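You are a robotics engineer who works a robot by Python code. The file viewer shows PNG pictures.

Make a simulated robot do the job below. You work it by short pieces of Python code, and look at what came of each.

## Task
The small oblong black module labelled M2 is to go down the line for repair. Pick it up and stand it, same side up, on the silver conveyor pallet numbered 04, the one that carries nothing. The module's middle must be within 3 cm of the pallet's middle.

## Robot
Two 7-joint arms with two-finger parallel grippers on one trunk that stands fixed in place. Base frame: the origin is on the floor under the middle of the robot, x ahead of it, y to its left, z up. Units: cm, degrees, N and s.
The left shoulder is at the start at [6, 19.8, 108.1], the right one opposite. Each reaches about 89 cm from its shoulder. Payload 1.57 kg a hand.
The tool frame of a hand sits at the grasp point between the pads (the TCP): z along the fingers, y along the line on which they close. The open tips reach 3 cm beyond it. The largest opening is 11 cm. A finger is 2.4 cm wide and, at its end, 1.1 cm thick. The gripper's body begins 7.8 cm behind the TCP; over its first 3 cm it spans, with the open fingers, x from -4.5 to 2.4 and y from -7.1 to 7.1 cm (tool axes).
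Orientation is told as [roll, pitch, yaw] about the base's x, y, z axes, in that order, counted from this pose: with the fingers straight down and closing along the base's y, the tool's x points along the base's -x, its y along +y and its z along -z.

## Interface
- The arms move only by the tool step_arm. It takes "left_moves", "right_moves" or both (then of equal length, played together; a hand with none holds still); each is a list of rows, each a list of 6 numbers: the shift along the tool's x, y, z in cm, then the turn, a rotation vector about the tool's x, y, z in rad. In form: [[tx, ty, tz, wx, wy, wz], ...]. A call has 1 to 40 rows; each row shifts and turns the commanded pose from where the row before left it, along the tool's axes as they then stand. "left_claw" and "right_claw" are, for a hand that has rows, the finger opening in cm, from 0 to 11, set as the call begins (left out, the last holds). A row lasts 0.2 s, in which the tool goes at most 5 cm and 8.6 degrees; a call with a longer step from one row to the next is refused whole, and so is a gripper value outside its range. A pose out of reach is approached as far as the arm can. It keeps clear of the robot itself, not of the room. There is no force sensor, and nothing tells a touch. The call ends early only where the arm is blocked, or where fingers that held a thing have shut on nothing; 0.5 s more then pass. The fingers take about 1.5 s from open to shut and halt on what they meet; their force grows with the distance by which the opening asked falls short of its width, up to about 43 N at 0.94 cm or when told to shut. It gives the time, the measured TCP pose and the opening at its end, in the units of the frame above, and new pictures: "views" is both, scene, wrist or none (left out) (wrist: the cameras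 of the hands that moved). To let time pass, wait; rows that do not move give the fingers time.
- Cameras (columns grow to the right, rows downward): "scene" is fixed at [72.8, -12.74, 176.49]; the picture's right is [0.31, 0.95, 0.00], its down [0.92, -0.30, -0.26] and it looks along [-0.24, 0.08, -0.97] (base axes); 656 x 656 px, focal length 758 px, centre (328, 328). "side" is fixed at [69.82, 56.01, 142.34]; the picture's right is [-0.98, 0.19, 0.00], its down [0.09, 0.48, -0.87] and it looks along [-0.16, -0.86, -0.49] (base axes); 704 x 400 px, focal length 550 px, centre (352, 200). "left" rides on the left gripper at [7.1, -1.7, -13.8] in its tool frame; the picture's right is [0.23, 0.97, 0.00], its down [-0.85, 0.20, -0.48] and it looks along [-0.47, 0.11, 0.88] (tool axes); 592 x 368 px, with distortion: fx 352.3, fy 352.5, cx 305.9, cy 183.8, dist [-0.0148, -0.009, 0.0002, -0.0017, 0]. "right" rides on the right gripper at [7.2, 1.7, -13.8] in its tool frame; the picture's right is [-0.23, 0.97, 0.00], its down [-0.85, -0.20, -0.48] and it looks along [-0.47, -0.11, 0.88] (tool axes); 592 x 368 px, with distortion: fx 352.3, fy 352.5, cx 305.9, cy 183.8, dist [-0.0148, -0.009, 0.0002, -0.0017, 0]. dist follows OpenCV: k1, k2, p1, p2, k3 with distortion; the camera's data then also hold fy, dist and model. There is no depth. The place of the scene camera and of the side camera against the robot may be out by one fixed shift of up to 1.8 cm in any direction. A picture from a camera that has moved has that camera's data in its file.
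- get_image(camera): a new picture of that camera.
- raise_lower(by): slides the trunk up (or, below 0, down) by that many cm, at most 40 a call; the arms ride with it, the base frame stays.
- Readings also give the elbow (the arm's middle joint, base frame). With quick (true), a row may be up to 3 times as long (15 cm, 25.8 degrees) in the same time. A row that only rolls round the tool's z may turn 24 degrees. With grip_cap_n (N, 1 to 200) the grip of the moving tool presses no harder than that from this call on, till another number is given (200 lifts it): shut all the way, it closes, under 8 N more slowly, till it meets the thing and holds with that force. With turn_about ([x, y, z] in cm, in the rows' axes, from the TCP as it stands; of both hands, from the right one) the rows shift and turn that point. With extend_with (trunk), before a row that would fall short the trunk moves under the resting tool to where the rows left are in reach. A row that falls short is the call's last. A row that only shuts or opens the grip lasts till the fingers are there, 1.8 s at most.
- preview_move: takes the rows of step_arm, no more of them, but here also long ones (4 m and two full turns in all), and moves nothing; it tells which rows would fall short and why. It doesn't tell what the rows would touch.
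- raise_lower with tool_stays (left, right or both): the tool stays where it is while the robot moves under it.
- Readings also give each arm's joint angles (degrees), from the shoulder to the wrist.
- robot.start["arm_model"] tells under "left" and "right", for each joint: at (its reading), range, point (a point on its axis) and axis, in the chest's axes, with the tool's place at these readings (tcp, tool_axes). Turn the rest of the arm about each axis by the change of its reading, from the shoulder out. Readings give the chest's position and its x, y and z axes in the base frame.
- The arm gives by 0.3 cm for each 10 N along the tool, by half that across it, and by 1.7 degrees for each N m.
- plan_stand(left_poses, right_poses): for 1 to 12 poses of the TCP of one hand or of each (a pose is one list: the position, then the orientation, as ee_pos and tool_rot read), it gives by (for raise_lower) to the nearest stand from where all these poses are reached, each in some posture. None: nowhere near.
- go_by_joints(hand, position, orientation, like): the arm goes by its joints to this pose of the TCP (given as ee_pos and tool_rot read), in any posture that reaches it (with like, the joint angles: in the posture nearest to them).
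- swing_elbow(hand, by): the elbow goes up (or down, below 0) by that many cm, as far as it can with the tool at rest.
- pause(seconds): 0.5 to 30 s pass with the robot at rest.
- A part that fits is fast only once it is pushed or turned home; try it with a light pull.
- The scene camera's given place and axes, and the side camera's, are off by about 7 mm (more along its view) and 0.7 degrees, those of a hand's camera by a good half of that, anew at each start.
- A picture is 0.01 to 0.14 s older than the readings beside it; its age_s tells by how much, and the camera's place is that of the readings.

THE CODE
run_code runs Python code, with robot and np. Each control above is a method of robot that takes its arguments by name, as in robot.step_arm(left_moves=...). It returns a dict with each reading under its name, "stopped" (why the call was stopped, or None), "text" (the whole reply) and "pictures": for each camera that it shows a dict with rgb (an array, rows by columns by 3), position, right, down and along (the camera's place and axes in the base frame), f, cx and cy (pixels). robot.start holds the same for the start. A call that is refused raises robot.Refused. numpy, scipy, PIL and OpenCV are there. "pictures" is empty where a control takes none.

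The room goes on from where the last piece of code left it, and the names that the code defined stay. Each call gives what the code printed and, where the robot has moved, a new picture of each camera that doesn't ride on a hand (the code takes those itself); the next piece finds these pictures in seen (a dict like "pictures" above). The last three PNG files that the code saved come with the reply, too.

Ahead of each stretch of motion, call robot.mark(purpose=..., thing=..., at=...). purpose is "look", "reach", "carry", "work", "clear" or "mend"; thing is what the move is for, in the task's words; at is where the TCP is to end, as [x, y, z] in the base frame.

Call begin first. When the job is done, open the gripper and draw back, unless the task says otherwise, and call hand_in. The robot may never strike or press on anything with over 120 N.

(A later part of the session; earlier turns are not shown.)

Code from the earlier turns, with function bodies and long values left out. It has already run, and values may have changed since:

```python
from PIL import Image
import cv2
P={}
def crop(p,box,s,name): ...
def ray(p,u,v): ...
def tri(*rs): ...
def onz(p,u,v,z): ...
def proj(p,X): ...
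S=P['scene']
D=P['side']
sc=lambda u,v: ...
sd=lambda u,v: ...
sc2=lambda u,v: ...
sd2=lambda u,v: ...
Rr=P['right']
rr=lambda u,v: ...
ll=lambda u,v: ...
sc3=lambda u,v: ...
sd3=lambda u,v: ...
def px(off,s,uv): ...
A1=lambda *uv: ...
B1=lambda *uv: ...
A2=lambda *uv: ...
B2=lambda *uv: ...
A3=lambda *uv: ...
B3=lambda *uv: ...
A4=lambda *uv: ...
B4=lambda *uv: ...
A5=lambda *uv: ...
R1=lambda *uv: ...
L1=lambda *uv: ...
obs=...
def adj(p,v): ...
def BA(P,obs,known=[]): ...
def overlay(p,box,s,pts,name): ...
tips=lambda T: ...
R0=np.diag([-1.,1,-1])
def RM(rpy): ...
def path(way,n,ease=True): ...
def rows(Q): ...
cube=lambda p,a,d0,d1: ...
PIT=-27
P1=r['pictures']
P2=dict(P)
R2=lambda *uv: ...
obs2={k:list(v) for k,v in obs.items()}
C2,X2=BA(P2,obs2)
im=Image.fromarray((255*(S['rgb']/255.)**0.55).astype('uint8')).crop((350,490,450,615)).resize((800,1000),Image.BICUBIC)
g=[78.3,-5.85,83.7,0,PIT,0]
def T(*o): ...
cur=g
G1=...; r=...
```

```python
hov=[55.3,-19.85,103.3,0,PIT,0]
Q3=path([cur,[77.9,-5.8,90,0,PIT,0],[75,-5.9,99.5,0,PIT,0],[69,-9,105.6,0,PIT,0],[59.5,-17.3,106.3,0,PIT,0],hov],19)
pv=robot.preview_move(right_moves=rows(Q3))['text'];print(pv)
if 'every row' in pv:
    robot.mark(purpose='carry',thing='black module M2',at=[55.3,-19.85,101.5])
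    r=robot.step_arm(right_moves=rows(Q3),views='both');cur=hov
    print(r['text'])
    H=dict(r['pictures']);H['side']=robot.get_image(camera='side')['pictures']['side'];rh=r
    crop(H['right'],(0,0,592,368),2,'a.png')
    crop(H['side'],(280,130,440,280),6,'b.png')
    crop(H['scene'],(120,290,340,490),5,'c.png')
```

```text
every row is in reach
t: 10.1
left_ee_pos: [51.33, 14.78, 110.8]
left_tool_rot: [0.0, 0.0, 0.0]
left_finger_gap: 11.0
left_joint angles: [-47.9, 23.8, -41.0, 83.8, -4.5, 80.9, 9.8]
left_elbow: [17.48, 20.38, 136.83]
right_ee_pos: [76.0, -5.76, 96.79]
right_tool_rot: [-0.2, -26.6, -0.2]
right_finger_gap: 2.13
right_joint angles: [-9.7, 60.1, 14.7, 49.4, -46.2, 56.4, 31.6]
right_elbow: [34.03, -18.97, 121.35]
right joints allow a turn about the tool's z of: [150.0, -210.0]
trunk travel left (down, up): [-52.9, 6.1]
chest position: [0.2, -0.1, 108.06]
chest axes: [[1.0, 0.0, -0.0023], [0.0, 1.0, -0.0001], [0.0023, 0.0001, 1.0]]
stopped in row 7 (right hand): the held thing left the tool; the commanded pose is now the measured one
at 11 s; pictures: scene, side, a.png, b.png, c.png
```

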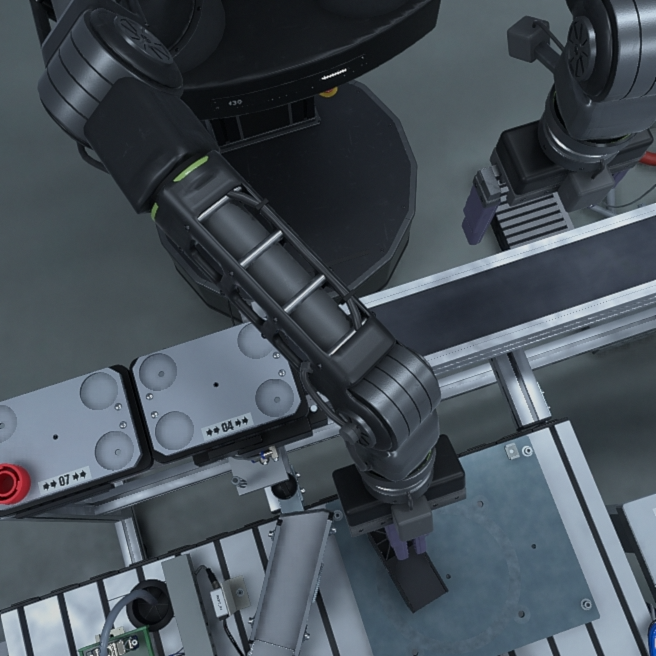

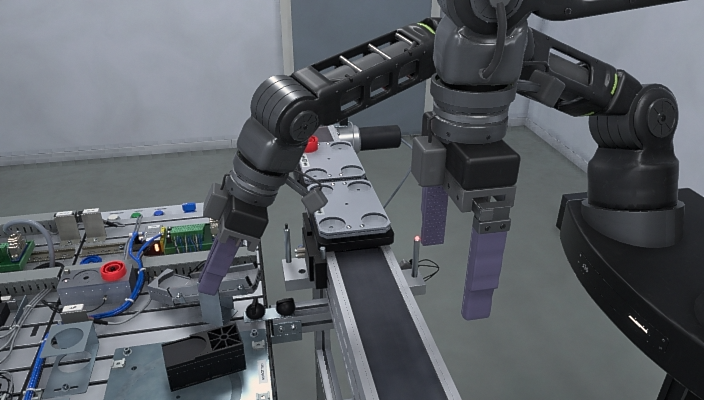

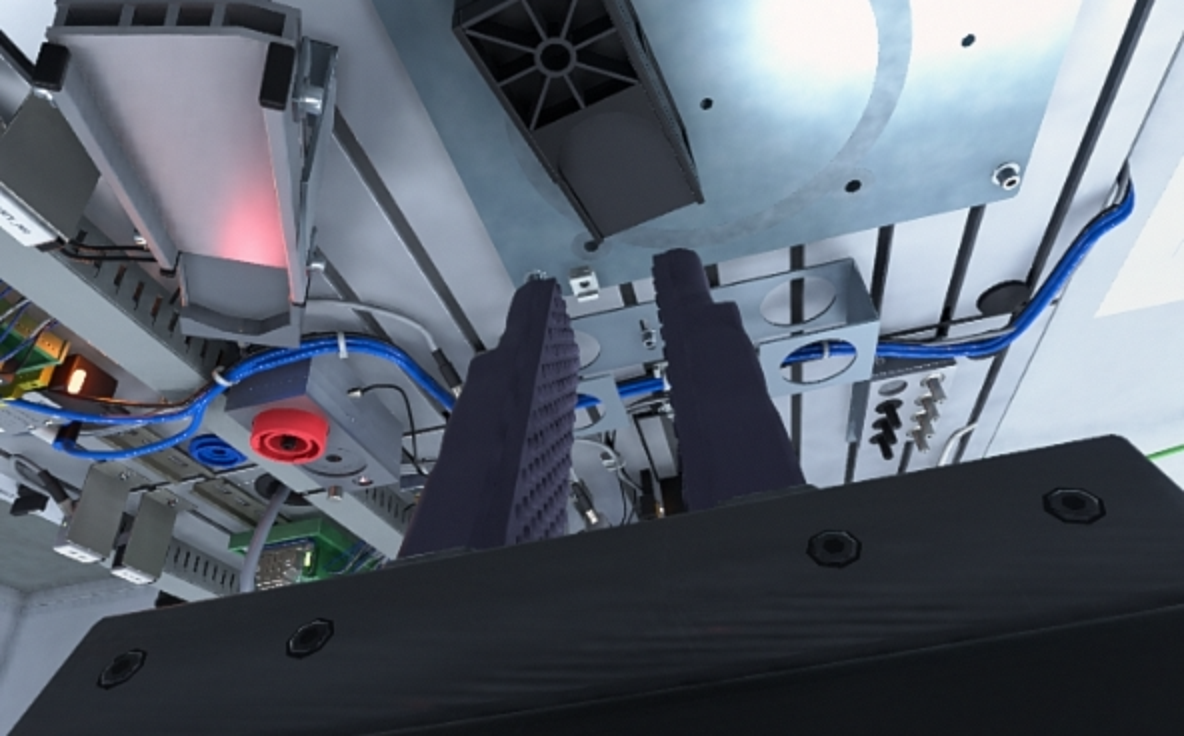

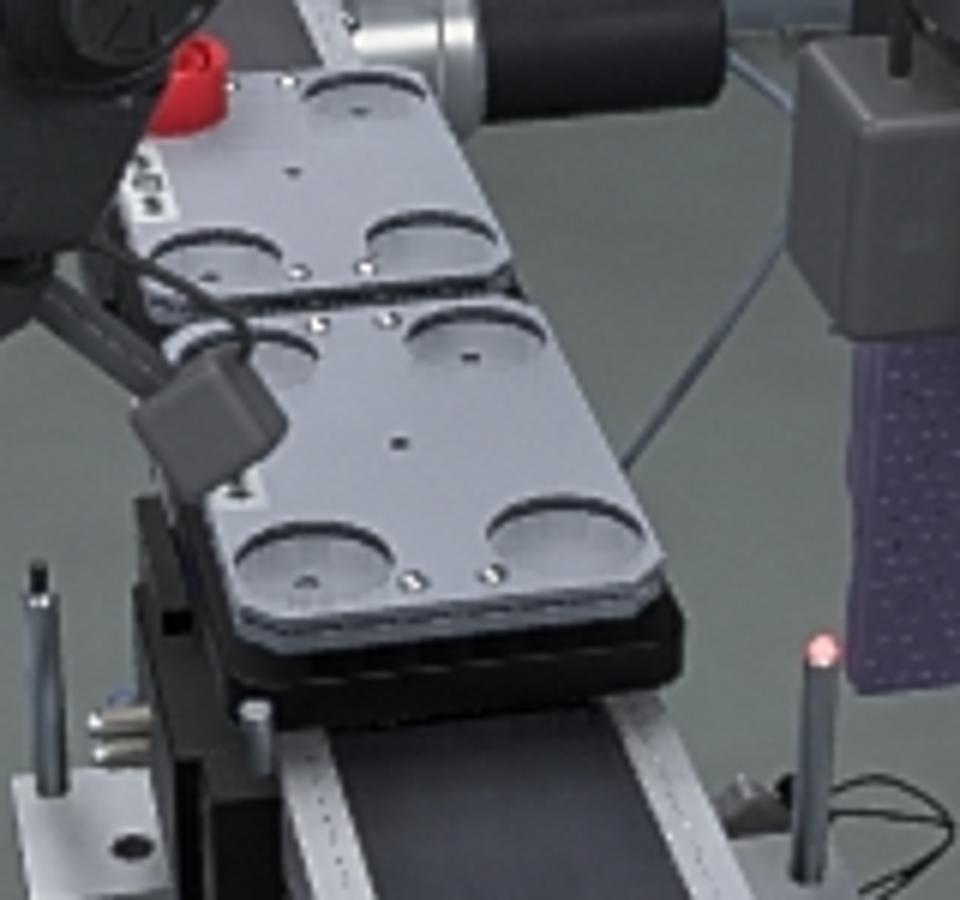

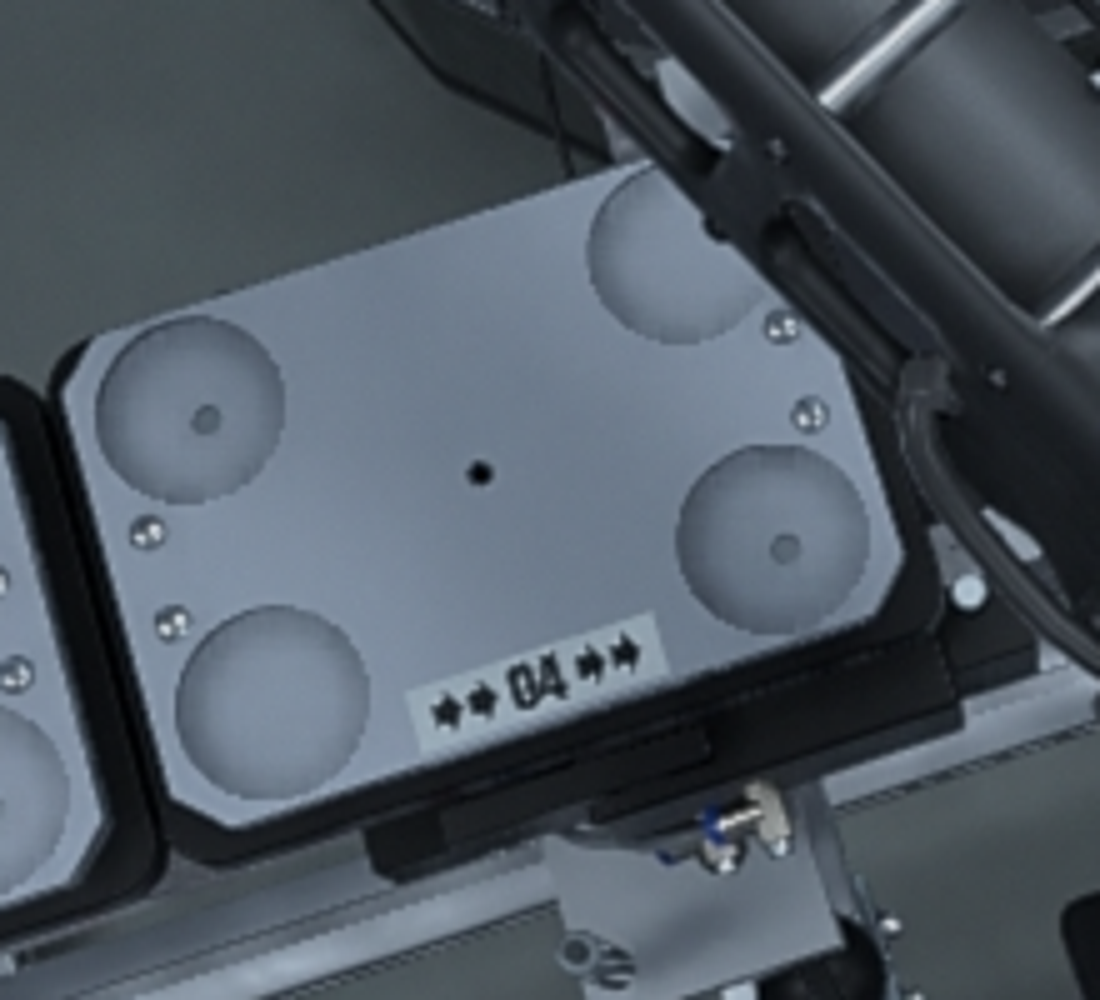

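```python
N={}
for c in ['scene','side','right']:
    r=robot.get_image(camera=c);N[c]=r['pictures'][c]
print(r['text'])
def gcrop(p,box,s,name,gm=0.6):
    im=Image.fromarray((255*(p['rgb']/255.)**gm).astype('uint8')).crop(box);im.resize((im.width*s,im.height*s),Image.BICUBIC).save(name)
gcrop(N['scene'],(340,500,480,630),7,'a.png')
gcrop(N['side'],(140,300,300,400),6,'b.png')
gcrop(N['right'],(200,0,400,150),6,'c.png')
```

```text
taken
at 11 s; pictures: a.png, b.png, c.png
```

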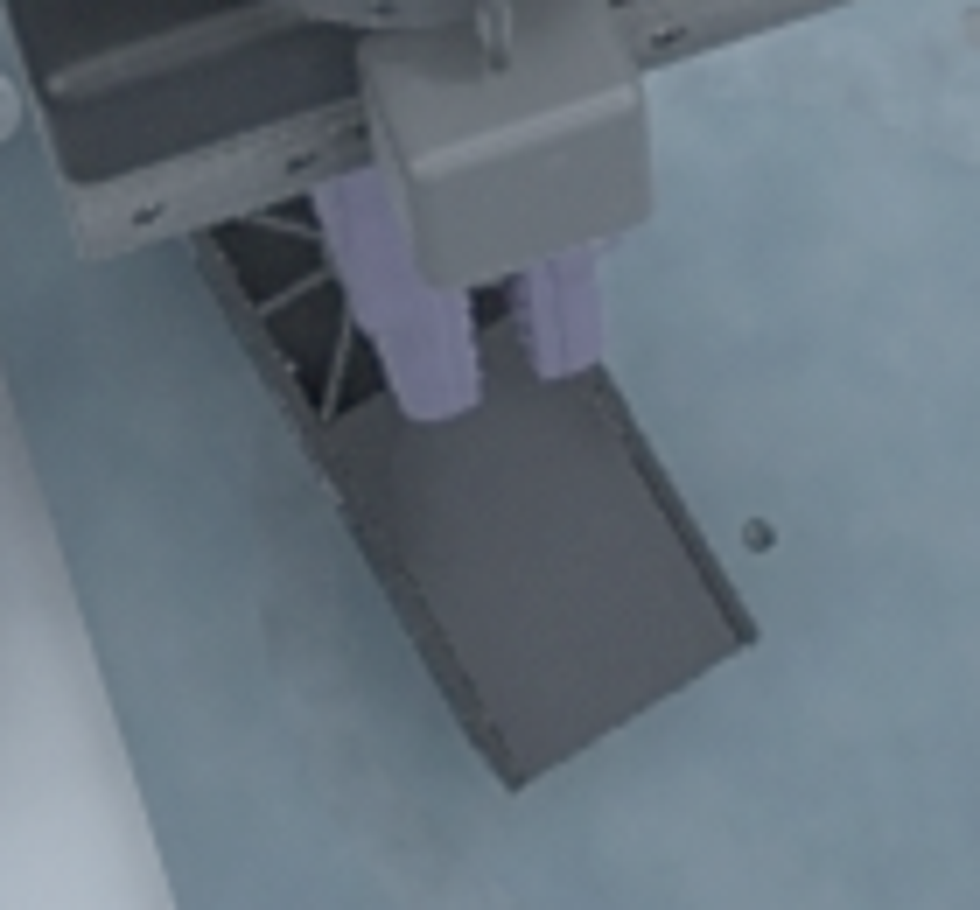

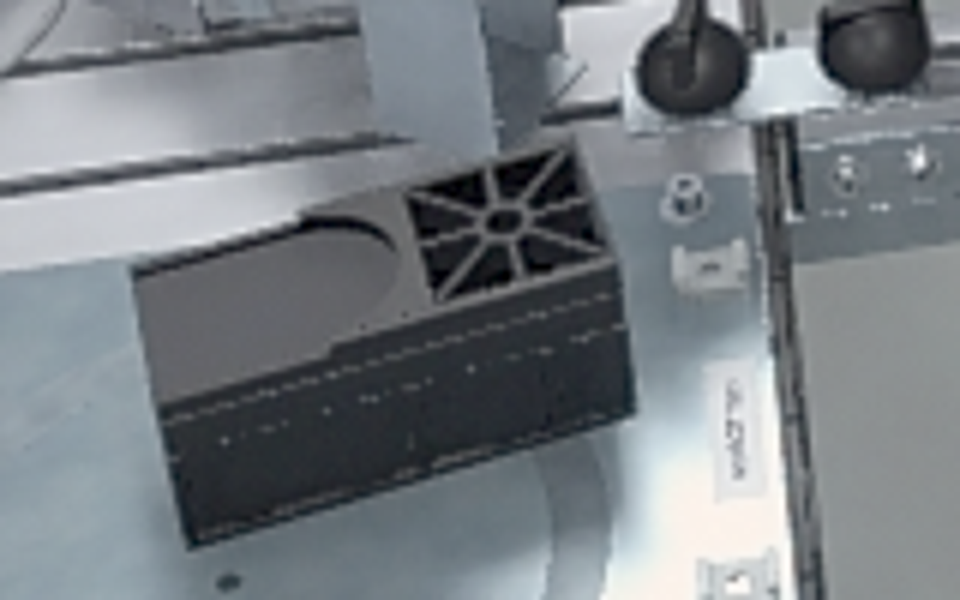

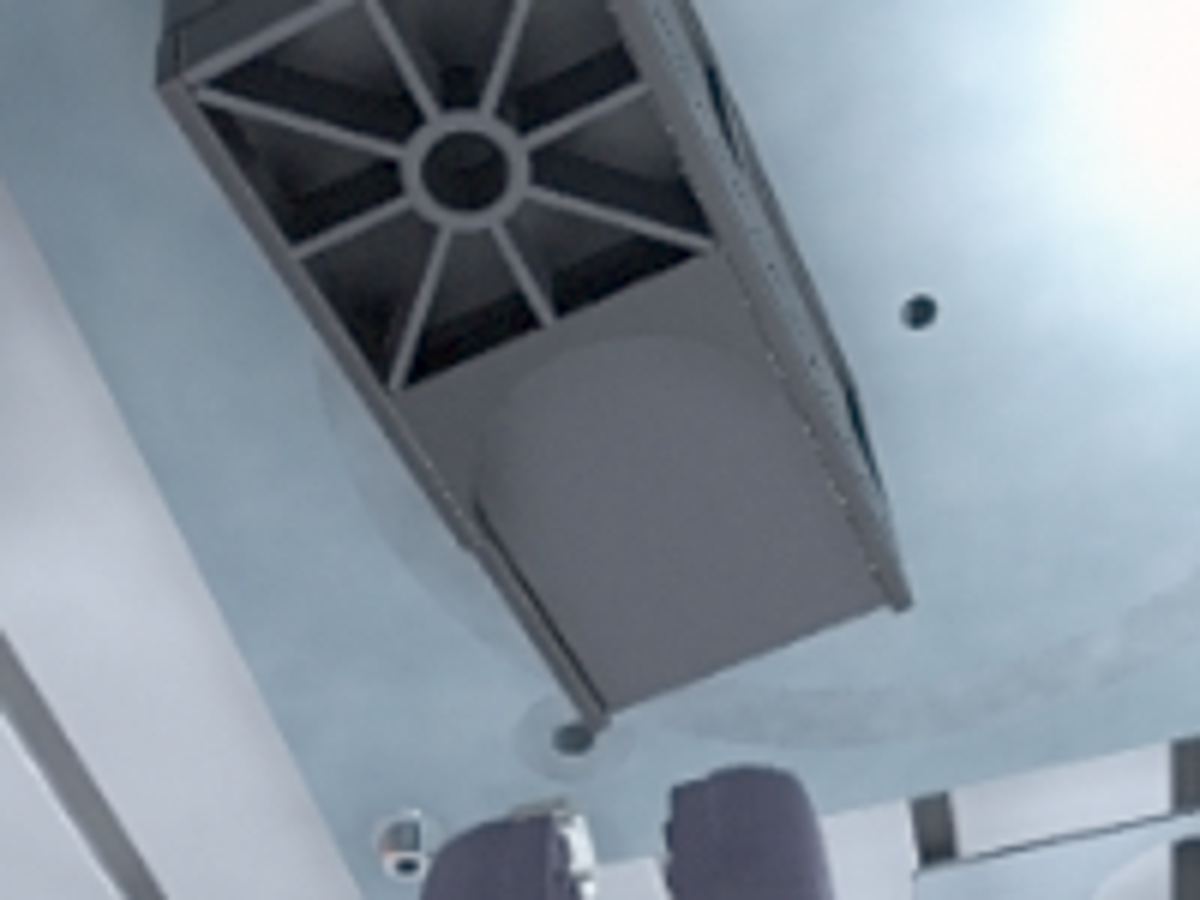

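```python
C2['r3']=adj(N['right'],np.array([0.04,-0.01,-0.01,0.17,-0.08,-0.11]))
A6=lambda *uv:('scene',px((340,500),7,uv)); R3=lambda *uv:('r3',px((200,0),6,uv))
M={}
for n,o in dict(nr=[B1(574,137),R3(157,88)],fl=[A6(758,637),B1(158,408),R3(913,604)],fr=[A6(513,794),B1(131,265),R3(593,730)],hub=[B1(505,221),R3(465,170)],rib=[A6(324,419),B1(409,193),R3(394,390)],hole2=[A6(759,536),B1(229,582),R3(919,311)]).items():
    M[n],e=T(*o);print(n,M[n],e)
M['nl']=onz(C2['side'],*B1(618,257)[1],84.52);print(M['nl'])
mid=(M['nr']+M['nl']+M['fl']+M['fr'])/4
d=(M['fl']+M['fr']-M['nr']-M['nl']);yaw=np.degrees(np.arctan2(d[1],d[0]));print(mid,yaw)
obst=dict(floor_top=[71.63,-12.15,88.47],rail=[72.35,-12.51,90.28],screw=[73.59,-12.44,88.19],brk=[76.78,-14.98,86.84])
cbr=(np.array(cube(Rr,1.2,0.5,2.9))-[39.56,-23.84,110.58])@R0
now=[76.0,-5.76,96.79,-0.2,-26.6,-0.2]
for pit in (-27,-30):
    g2=[mid[0]-0.5*np.cos(np.radians(yaw)),mid[1]-0.5*np.sin(np.radians(yaw)),83.3,0,pit,yaw]
    print(np.round(g2,2))
    for n,x in obst.items(): print(n,((np.array(x)-g2[:3])@RM(g2[3:])).round(2))
    w=cbr@RM(g2[3:]).T+g2[:3];print('cam',w.min(0).round(1),w.max(0).round(1));print(w.round(1))
    print(robot.preview_move(right_moves=rows(path([now,g2],8)))['text'])
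print('stopper block',T(A2(1040,672),B2(215,683)),T(A2(1015,572),B2(215,683)))
crop(S,(280,385,350,445),14,'a.png');gcrop(D,(285,225,355,300),14,'b.png')
```

```text
nr [74.48 -9.27 84.36] [0.07, 0.07]
fl [84.06 -2.21 84.13] [0.01, 0.02, 0.02]
fr [85.08 -6.94 84.18] [0.09, 0.03, 0.08]
hub [76.16 -6.41 84.48] [0.07, 0.07]
rib [78.56 -7.93 84.47] [0.05, 0.02, 0.04]
hole2 [83.06 -1.13 79.32] [0.04, 0.05, 0.06]
[73.53 -4.66 84.52]
[79.2875 -5.77   84.2975] 12.746824943763803
[ 78.8   -5.88  83.3    0.   -27.    12.75]
floor_top [ 5.12 -4.53 -8.41]
rail [ 3.74 -5.04 -9.74]
screw [ 3.6  -5.25 -7.32]
brk [ 1.94 -8.43 -4.96]
cam [63.1 -8.7 91.7] [66.4 -5.9 95.2]
[[65.1 -8.3 91.7]
 [63.1 -8.5 93. ]
 [66.4 -8.5 93.6]
 [64.5 -8.7 95. ]
 [65.  -5.9 91.9]
 [63.1 -6.1 93.3]
 [66.4 -6.1 93.9]
 [64.4 -6.3 95.2]]
every row is in reach
[ 78.8   -5.88  83.3    0.   -30.    12.75]
floor_top [ 4.67 -4.53 -8.67]
rail [ 3.22 -5.04 -9.92]
screw [ 3.21 -5.25 -7.5 ]
brk [ 1.67 -8.43 -5.05]
cam [62.6 -8.8 90.9] [65.9 -6.  94.5]
[[64.6 -8.4 90.9]
 [62.6 -8.6 92.2]
 [65.9 -8.6 93. ]
 [63.9 -8.8 94.2]
 [64.6 -6.  91.2]
 [62.6 -6.2 92.5]
 [65.9 -6.2 93.2]
 [63.8 -6.4 94.5]]
every row is in reach
stopper block (array([62.3 , -9.72, 93.3 ]), [0.34, 0.34]) (array([61.2 , -9.58, 93.55]), [0.79, 0.79])
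at 11 s; pictures: scene, side, a.png, b.png
```

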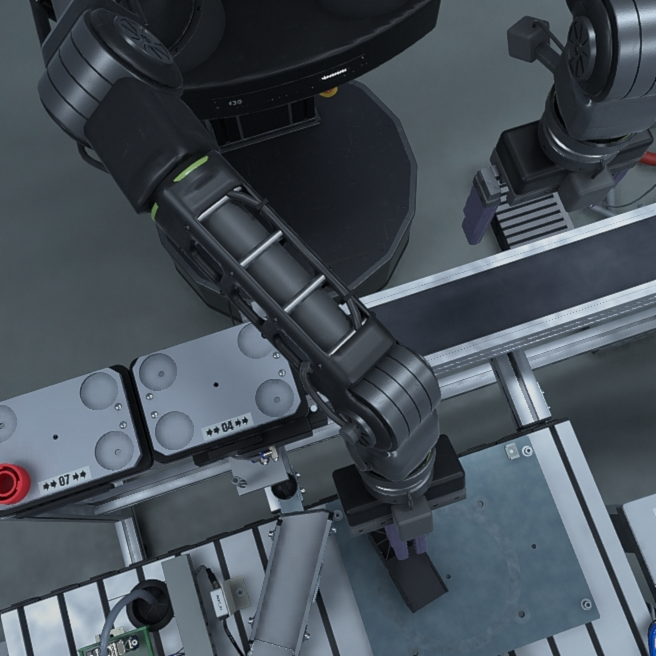

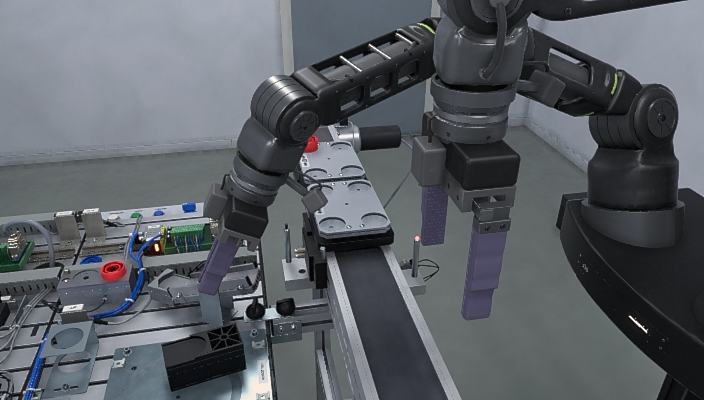

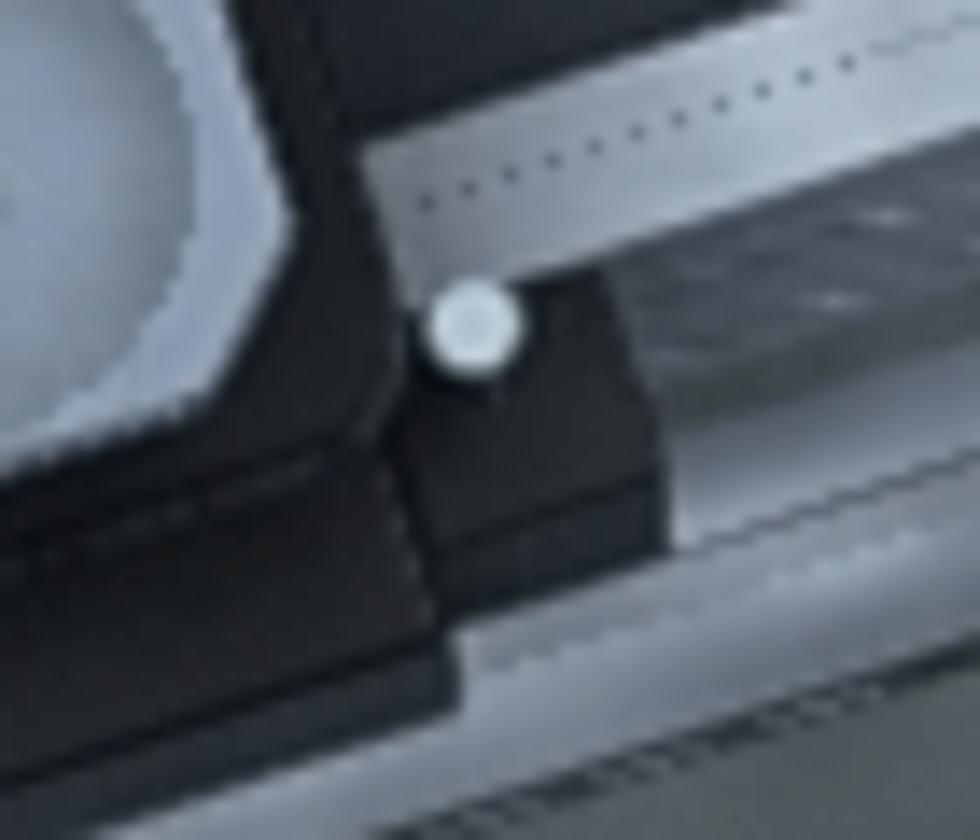

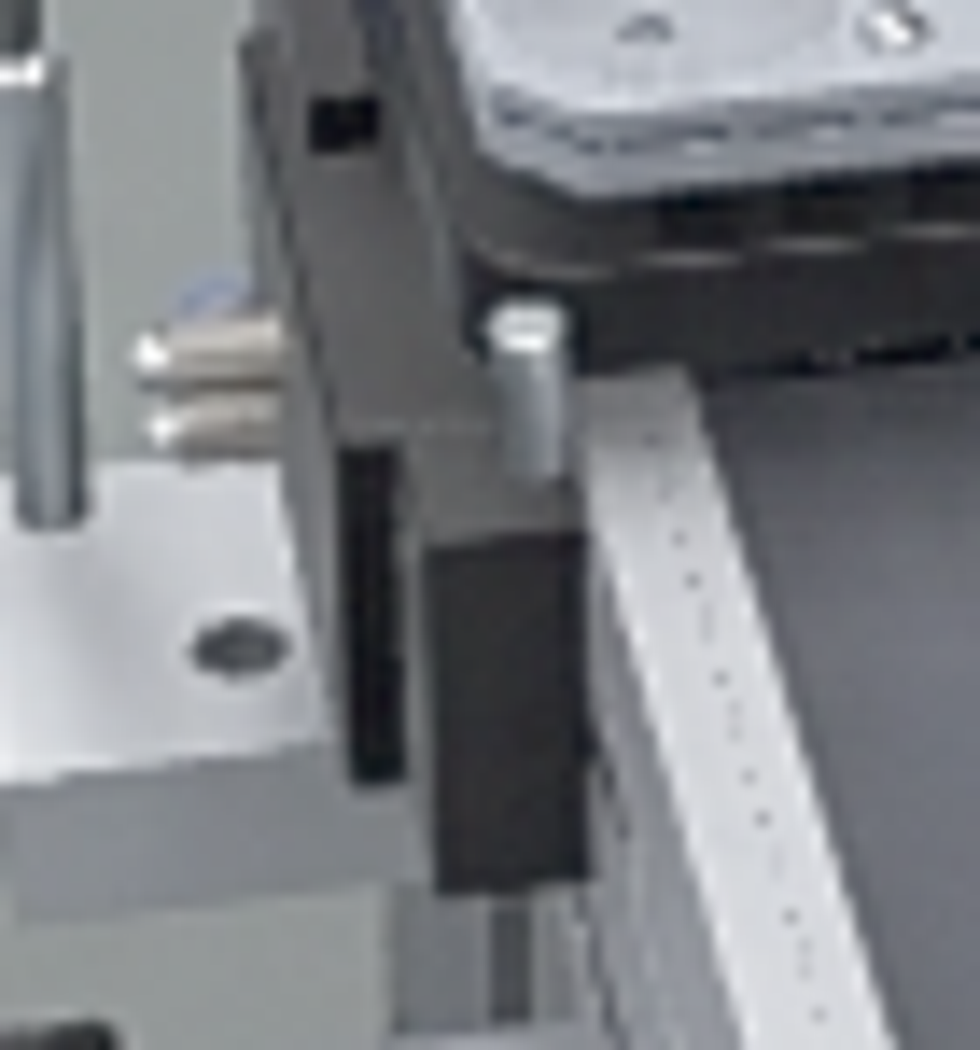

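```python
g2=[79.1,-5.85,83.15,0,PIT,12.5]
Q=path([now,[78.3,-5.8,92,0,PIT,8],[79.1,-5.85,87.5,0,PIT,12.5],g2],14)
def boxd(p,lo,hi): return np.linalg.norm(np.maximum(0,np.maximum(np.array(lo)-p,p-np.array(hi))))
dm=[]
for q in Q:
    R=RM(q[3:]);a=min(min(boxd((np.array(x)-q[:3])@R,[-2.4,-5.4,-13],[2.4,5.4,-7.8]),boxd((np.array(x)-q[:3])@R,[-1.5,-5.4,-7.8],[1.5,5.4,3])) for x in obst.values())
    w=cbr@R.T+q[:3];b=min(min(boxd(p,[50,-60,85],[60.6,60,94.1]),boxd(p,[60,-12,88],[62.2,-9.7,93.5]),boxd(p,[60.3,-11.1,93],[61.2,-10.2,95.4]),boxd(p,[49,-28,94],[61.7,-11.1,97.2])) for p in w)
    dm.append((round(a,1),round(b,1)))
print(np.array(dm).T)
pv=robot.preview_move(right_moves=rows(Q))['text'];print(pv)
if np.min(dm)>=1.1 and 'every row' in pv:
    robot.mark(purpose='mend',thing='black module M2',at=g2[:3])
    r=robot.step_arm(right_moves=rows(Q),right_claw=7.5,grip_cap_n=200,views='wrist');cur=g2
    print(r['stopped'],r['right_ee_pos'],r['right_tool_rot'],r['right_finger_gap'])
    G0=r['pictures']['right']
    if not r['stopped'] and np.linalg.norm(np.array(r['right_ee_pos'])-g2[:3])<0.6:
        r=robot.step_arm(right_moves=[[0]*6],right_claw=0,views='wrist')
        print(r['text'])
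        G1=r['pictures']['right'];rg=r
    Image.fromarray(np.vstack([G0['rgb'],G1['rgb']])).resize((888,1104),Image.BICUBIC).save('a.png')
    gcrop(robot.get_image(camera='side')['pictures']['side'],(130,180,450,400),4,'b.png',0.8)
```

```text
[[ 5.   5.   5.1  5.3  5.3  5.1  4.8  4.6  4.3  3.8  2.9  2.4  2.   1.7
   1.4]
 [10.1  9.7  9.1  8.3  7.4  6.4  5.6  4.5  3.5  3.2  2.9  2.2  1.8  1.8
   1.8]]
every row is in reach
None [79.27, -5.62, 83.16] [0.1, -26.9, 12.4] 7.47
t: 15.3
left_ee_pos: [51.33, 14.78, 110.8]
left_tool_rot: [0.0, 0.0, 0.0]
left_finger_gap: 11.0
left_joint angles: [-47.9, 23.8, -41.0, 83.9, -4.5, 80.9, 9.8]
left_elbow: [17.86, 19.93, 136.65]
right_ee_pos: [79.22, -5.63, 83.11]
right_tool_rot: [-0.1, -27.1, 12.5]
right_finger_gap: 4.87
right_joint angles: [-3.4, 77.8, 17.2, 37.0, -44.2, 46.3, 11.9]
right_elbow: [36.59, -18.21, 112.1]
right joints allow a turn about the tool's z of: [170.0, -190.0]
trunk travel left (down, up): [-52.9, 6.1]
chest position: [0.21, -0.11, 108.06]
chest axes: [[1.0, 0.0, -0.0024], [0.0, 1.0, -0.0001], [0.0024, 0.0001, 1.0]]
at 15 s; pictures: scene, side, a.png, b.png
```

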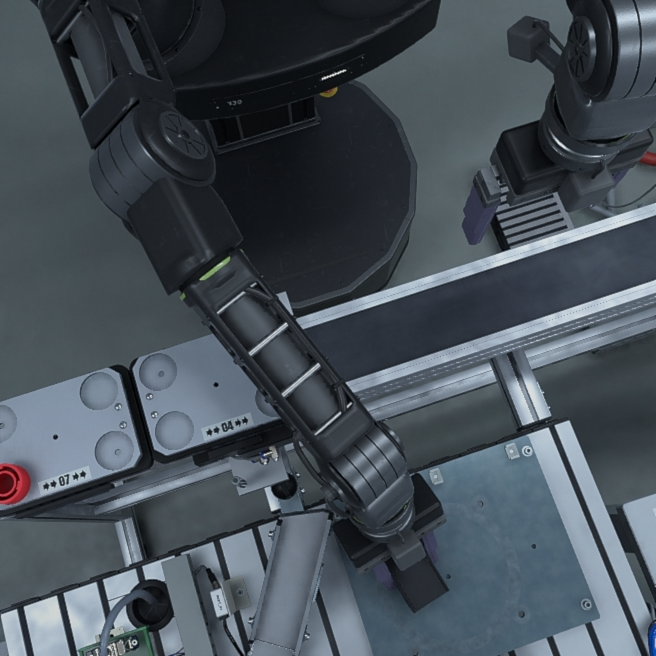

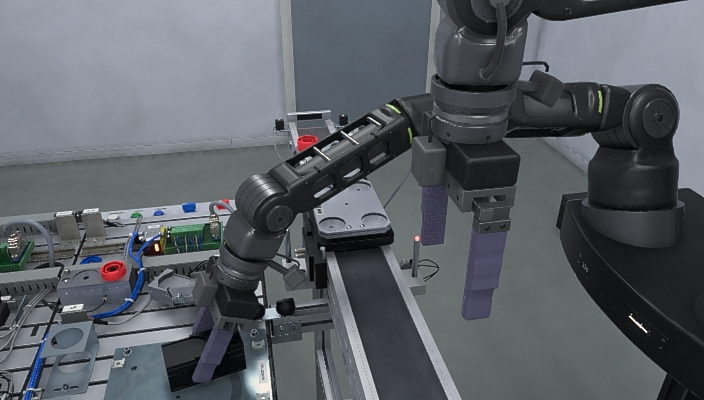

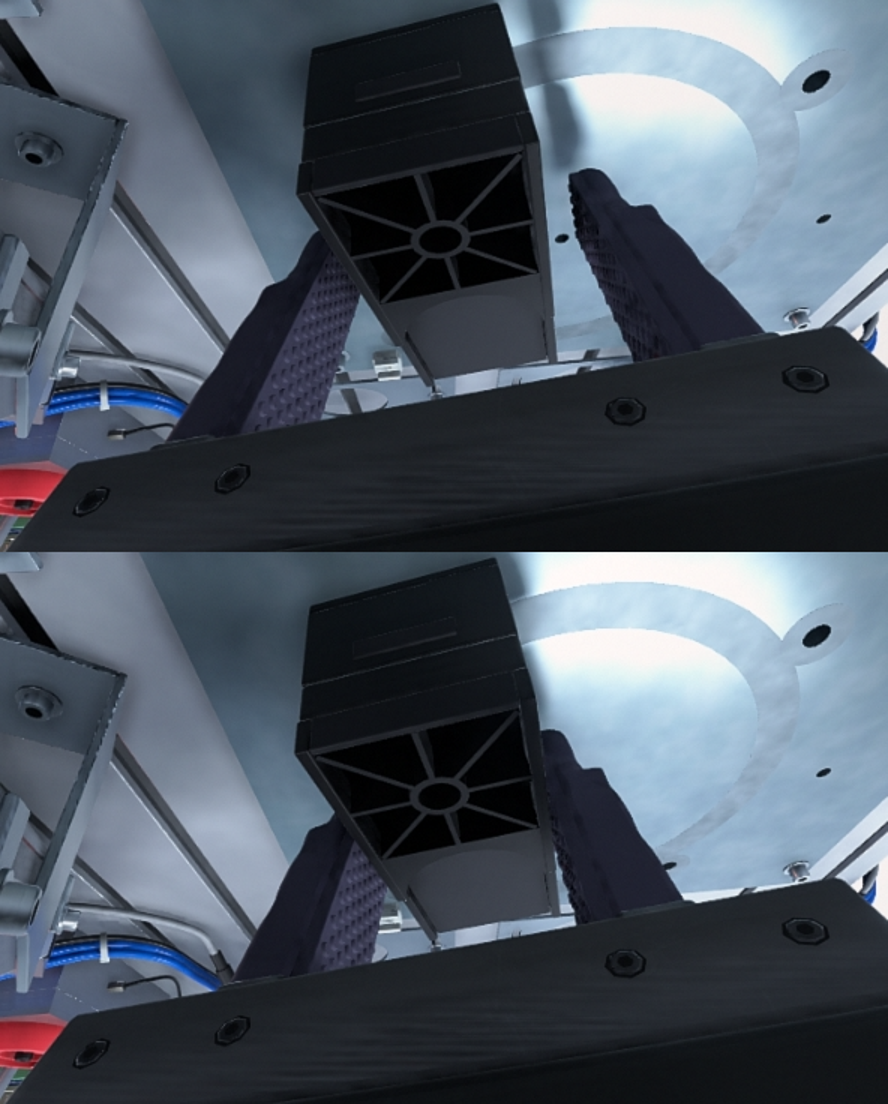

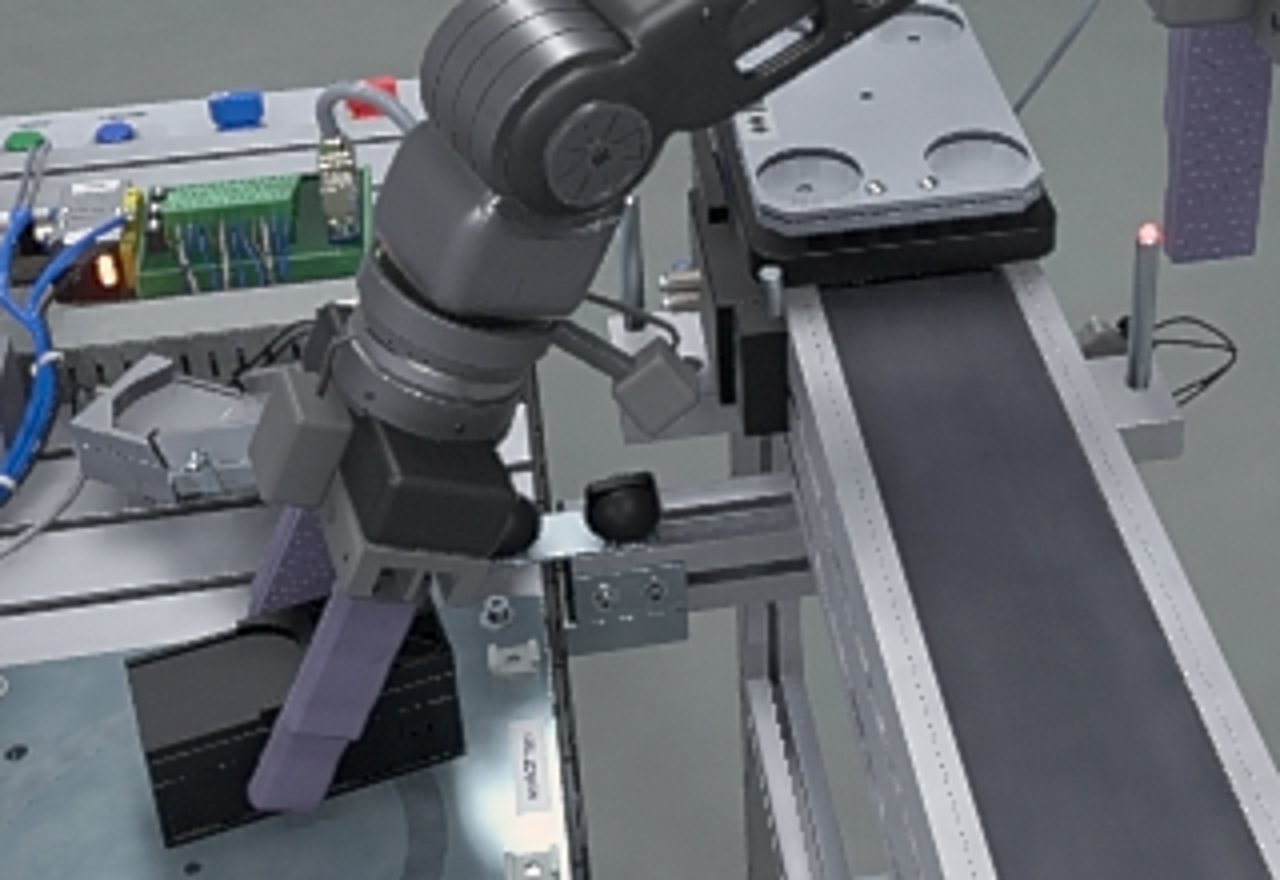

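```python
up=[79.1,-5.85,86.2,0,PIT,12.5]
robot.mark(purpose='carry',thing='black module M2',at=[55.35,-19.85,100.9])
r=robot.step_arm(right_moves=rows(path([cur,up],4)),views='wrist')
print(r['stopped'],r['right_ee_pos'],r['right_tool_rot'],r['right_finger_gap'])
if not r['stopped']: cur=up
G2=r['pictures']['right']
def slip(a,b):
    out=[]
    for (x0,y0,x1,y1) in [(265,140,320,185),(205,120,250,160),(310,105,350,150)]:
        A=cv2.cvtColor(a['rgb'],cv2.COLOR_RGB2GRAY)[y0:y1,x0:x1];B=cv2.cvtColor(b['rgb'],cv2.COLOR_RGB2GRAY)[y0-40:y1+40,x0-40:x1+40]
        m=cv2.matchTemplate(B,A,cv2.TM_CCOEFF_NORMED);_,v,_,l=cv2.minMaxLoc(m);out.append((l[0]-40,l[1]-40,round(v,2)))
    return out
print(slip(G1,G2))
Image.fromarray(np.vstack([G1['rgb'],G2['rgb']])).resize((888,1104),Image.BICUBIC).save('a.png')
```

```text
None [79.23, -5.76, 86.38] [0.2, -27.2, 12.6] 4.87
[(0, 0, 1.0), (0, 0, 1.0), (0, 0, 1.0)]
at 17 s; pictures: scene, side, a.png
```

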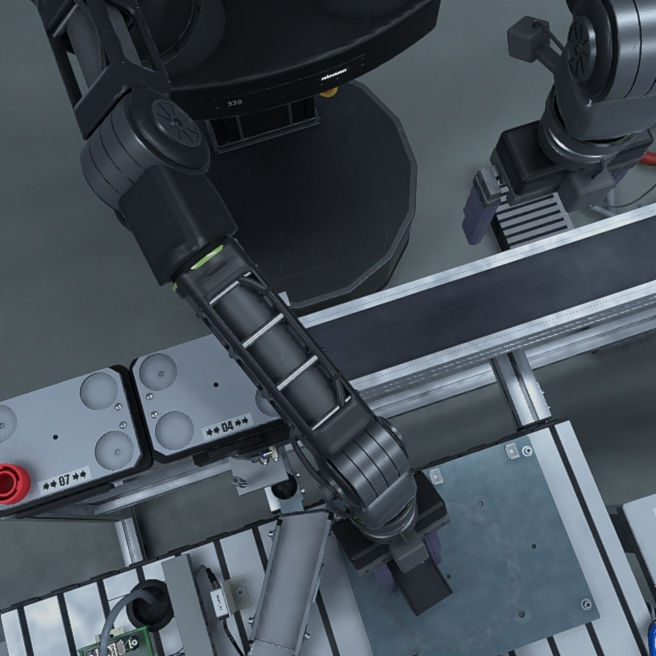

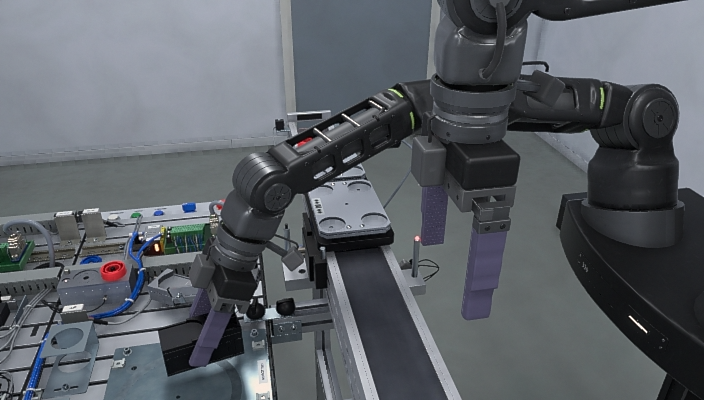

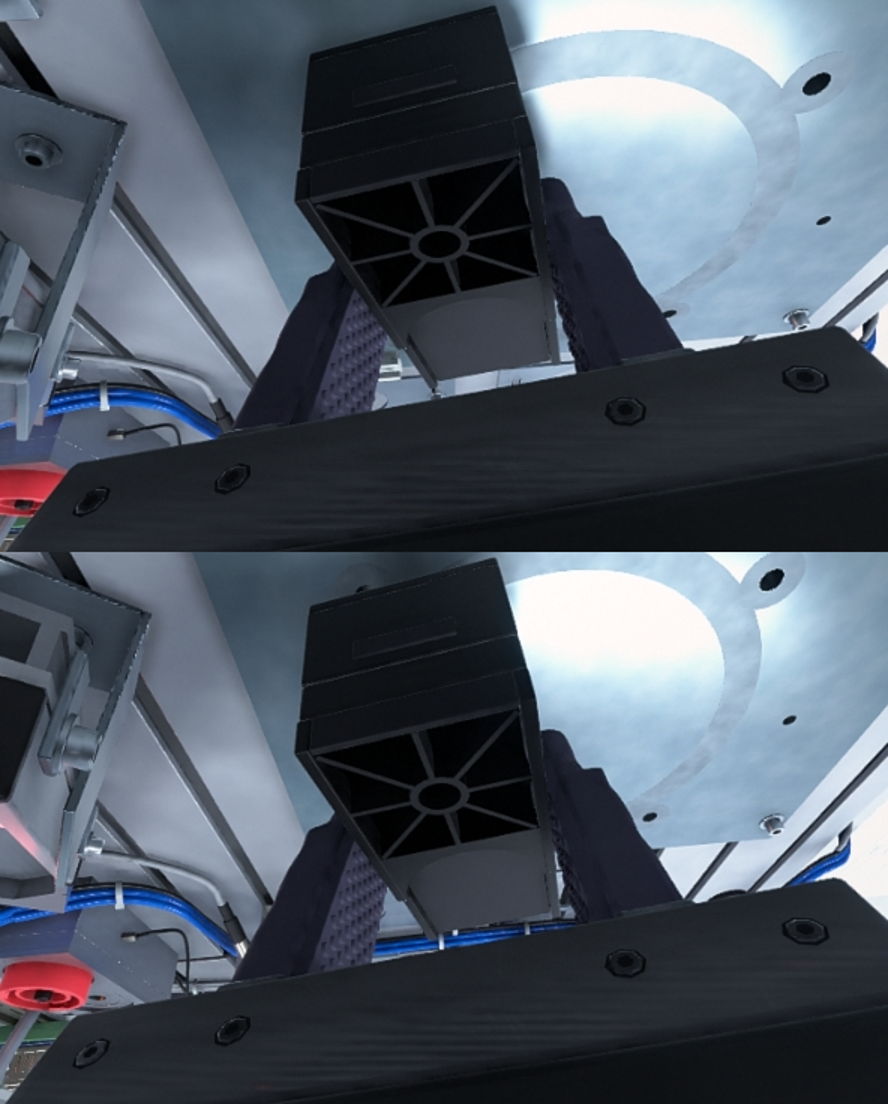

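```python
hov=[55.3,-19.9,102.5,0,PIT,0]
Q3=path([cur,[78.3,-5.8,91,0,PIT,11.5],[75.3,-5.9,99,0,PIT,8.5],[69,-9,104.6,0,PIT,5],[59.5,-17.3,105.1,0,PIT,0.8],hov],22)
pv=robot.preview_move(right_moves=rows(Q3))['text'];print(pv)
if 'every row' in pv:
    r=robot.step_arm(right_moves=rows(Q3),views='both')
    cur=hov if not r['stopped'] else list(r['right_ee_pos'])+list(r['right_tool_rot'])
    print(r['text'])
    H=dict(r['pictures']);H['side']=robot.get_image(camera='side')['pictures']['side'];rh=r
    print(slip(G1,H['right']))
    crop(H['right'],(0,0,592,368),2,'a.png')
    crop(H['side'],(280,130,440,280),6,'b.png')
    crop(H['scene'],(120,290,340,490),5,'c.png')
```

```text
every row is in reach
t: 21.3
left_ee_pos: [51.32, 14.73, 110.81]
left_tool_rot: [0.0, 0.0, 0.0]
left_finger_gap: 11.0
left_joint angles: [-47.8, 24.0, -41.0, 83.5, -4.4, 81.1, 9.7]
left_elbow: [18.32, 20.11, 136.64]
right_ee_pos: [55.35, -20.03, 102.56]
right_tool_rot: [0.3, -27.2, 0.1]
right_finger_gap: 4.87
right_joint angles: [4.8, 8.6, 13.9, 113.6, -39.6, 38.8, 30.7]
right_elbow: [14.17, -29.85, 136.06]
right joints allow a turn about the tool's z of: [140.0, -210.0]
trunk travel left (down, up): [-52.9, 6.1]
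chest position: [0.16, -0.06, 108.0]
chest axes: [[1.0, 0.0, -0.0016], [0.0, 1.0, 0.0003], [0.0016, -0.0003, 1.0]]
[(0, 0, 0.98), (0, 0, 0.97), (0, 0, 0.96)]
at 21 s; pictures: scene, side, a.png, b.png, c.png
```

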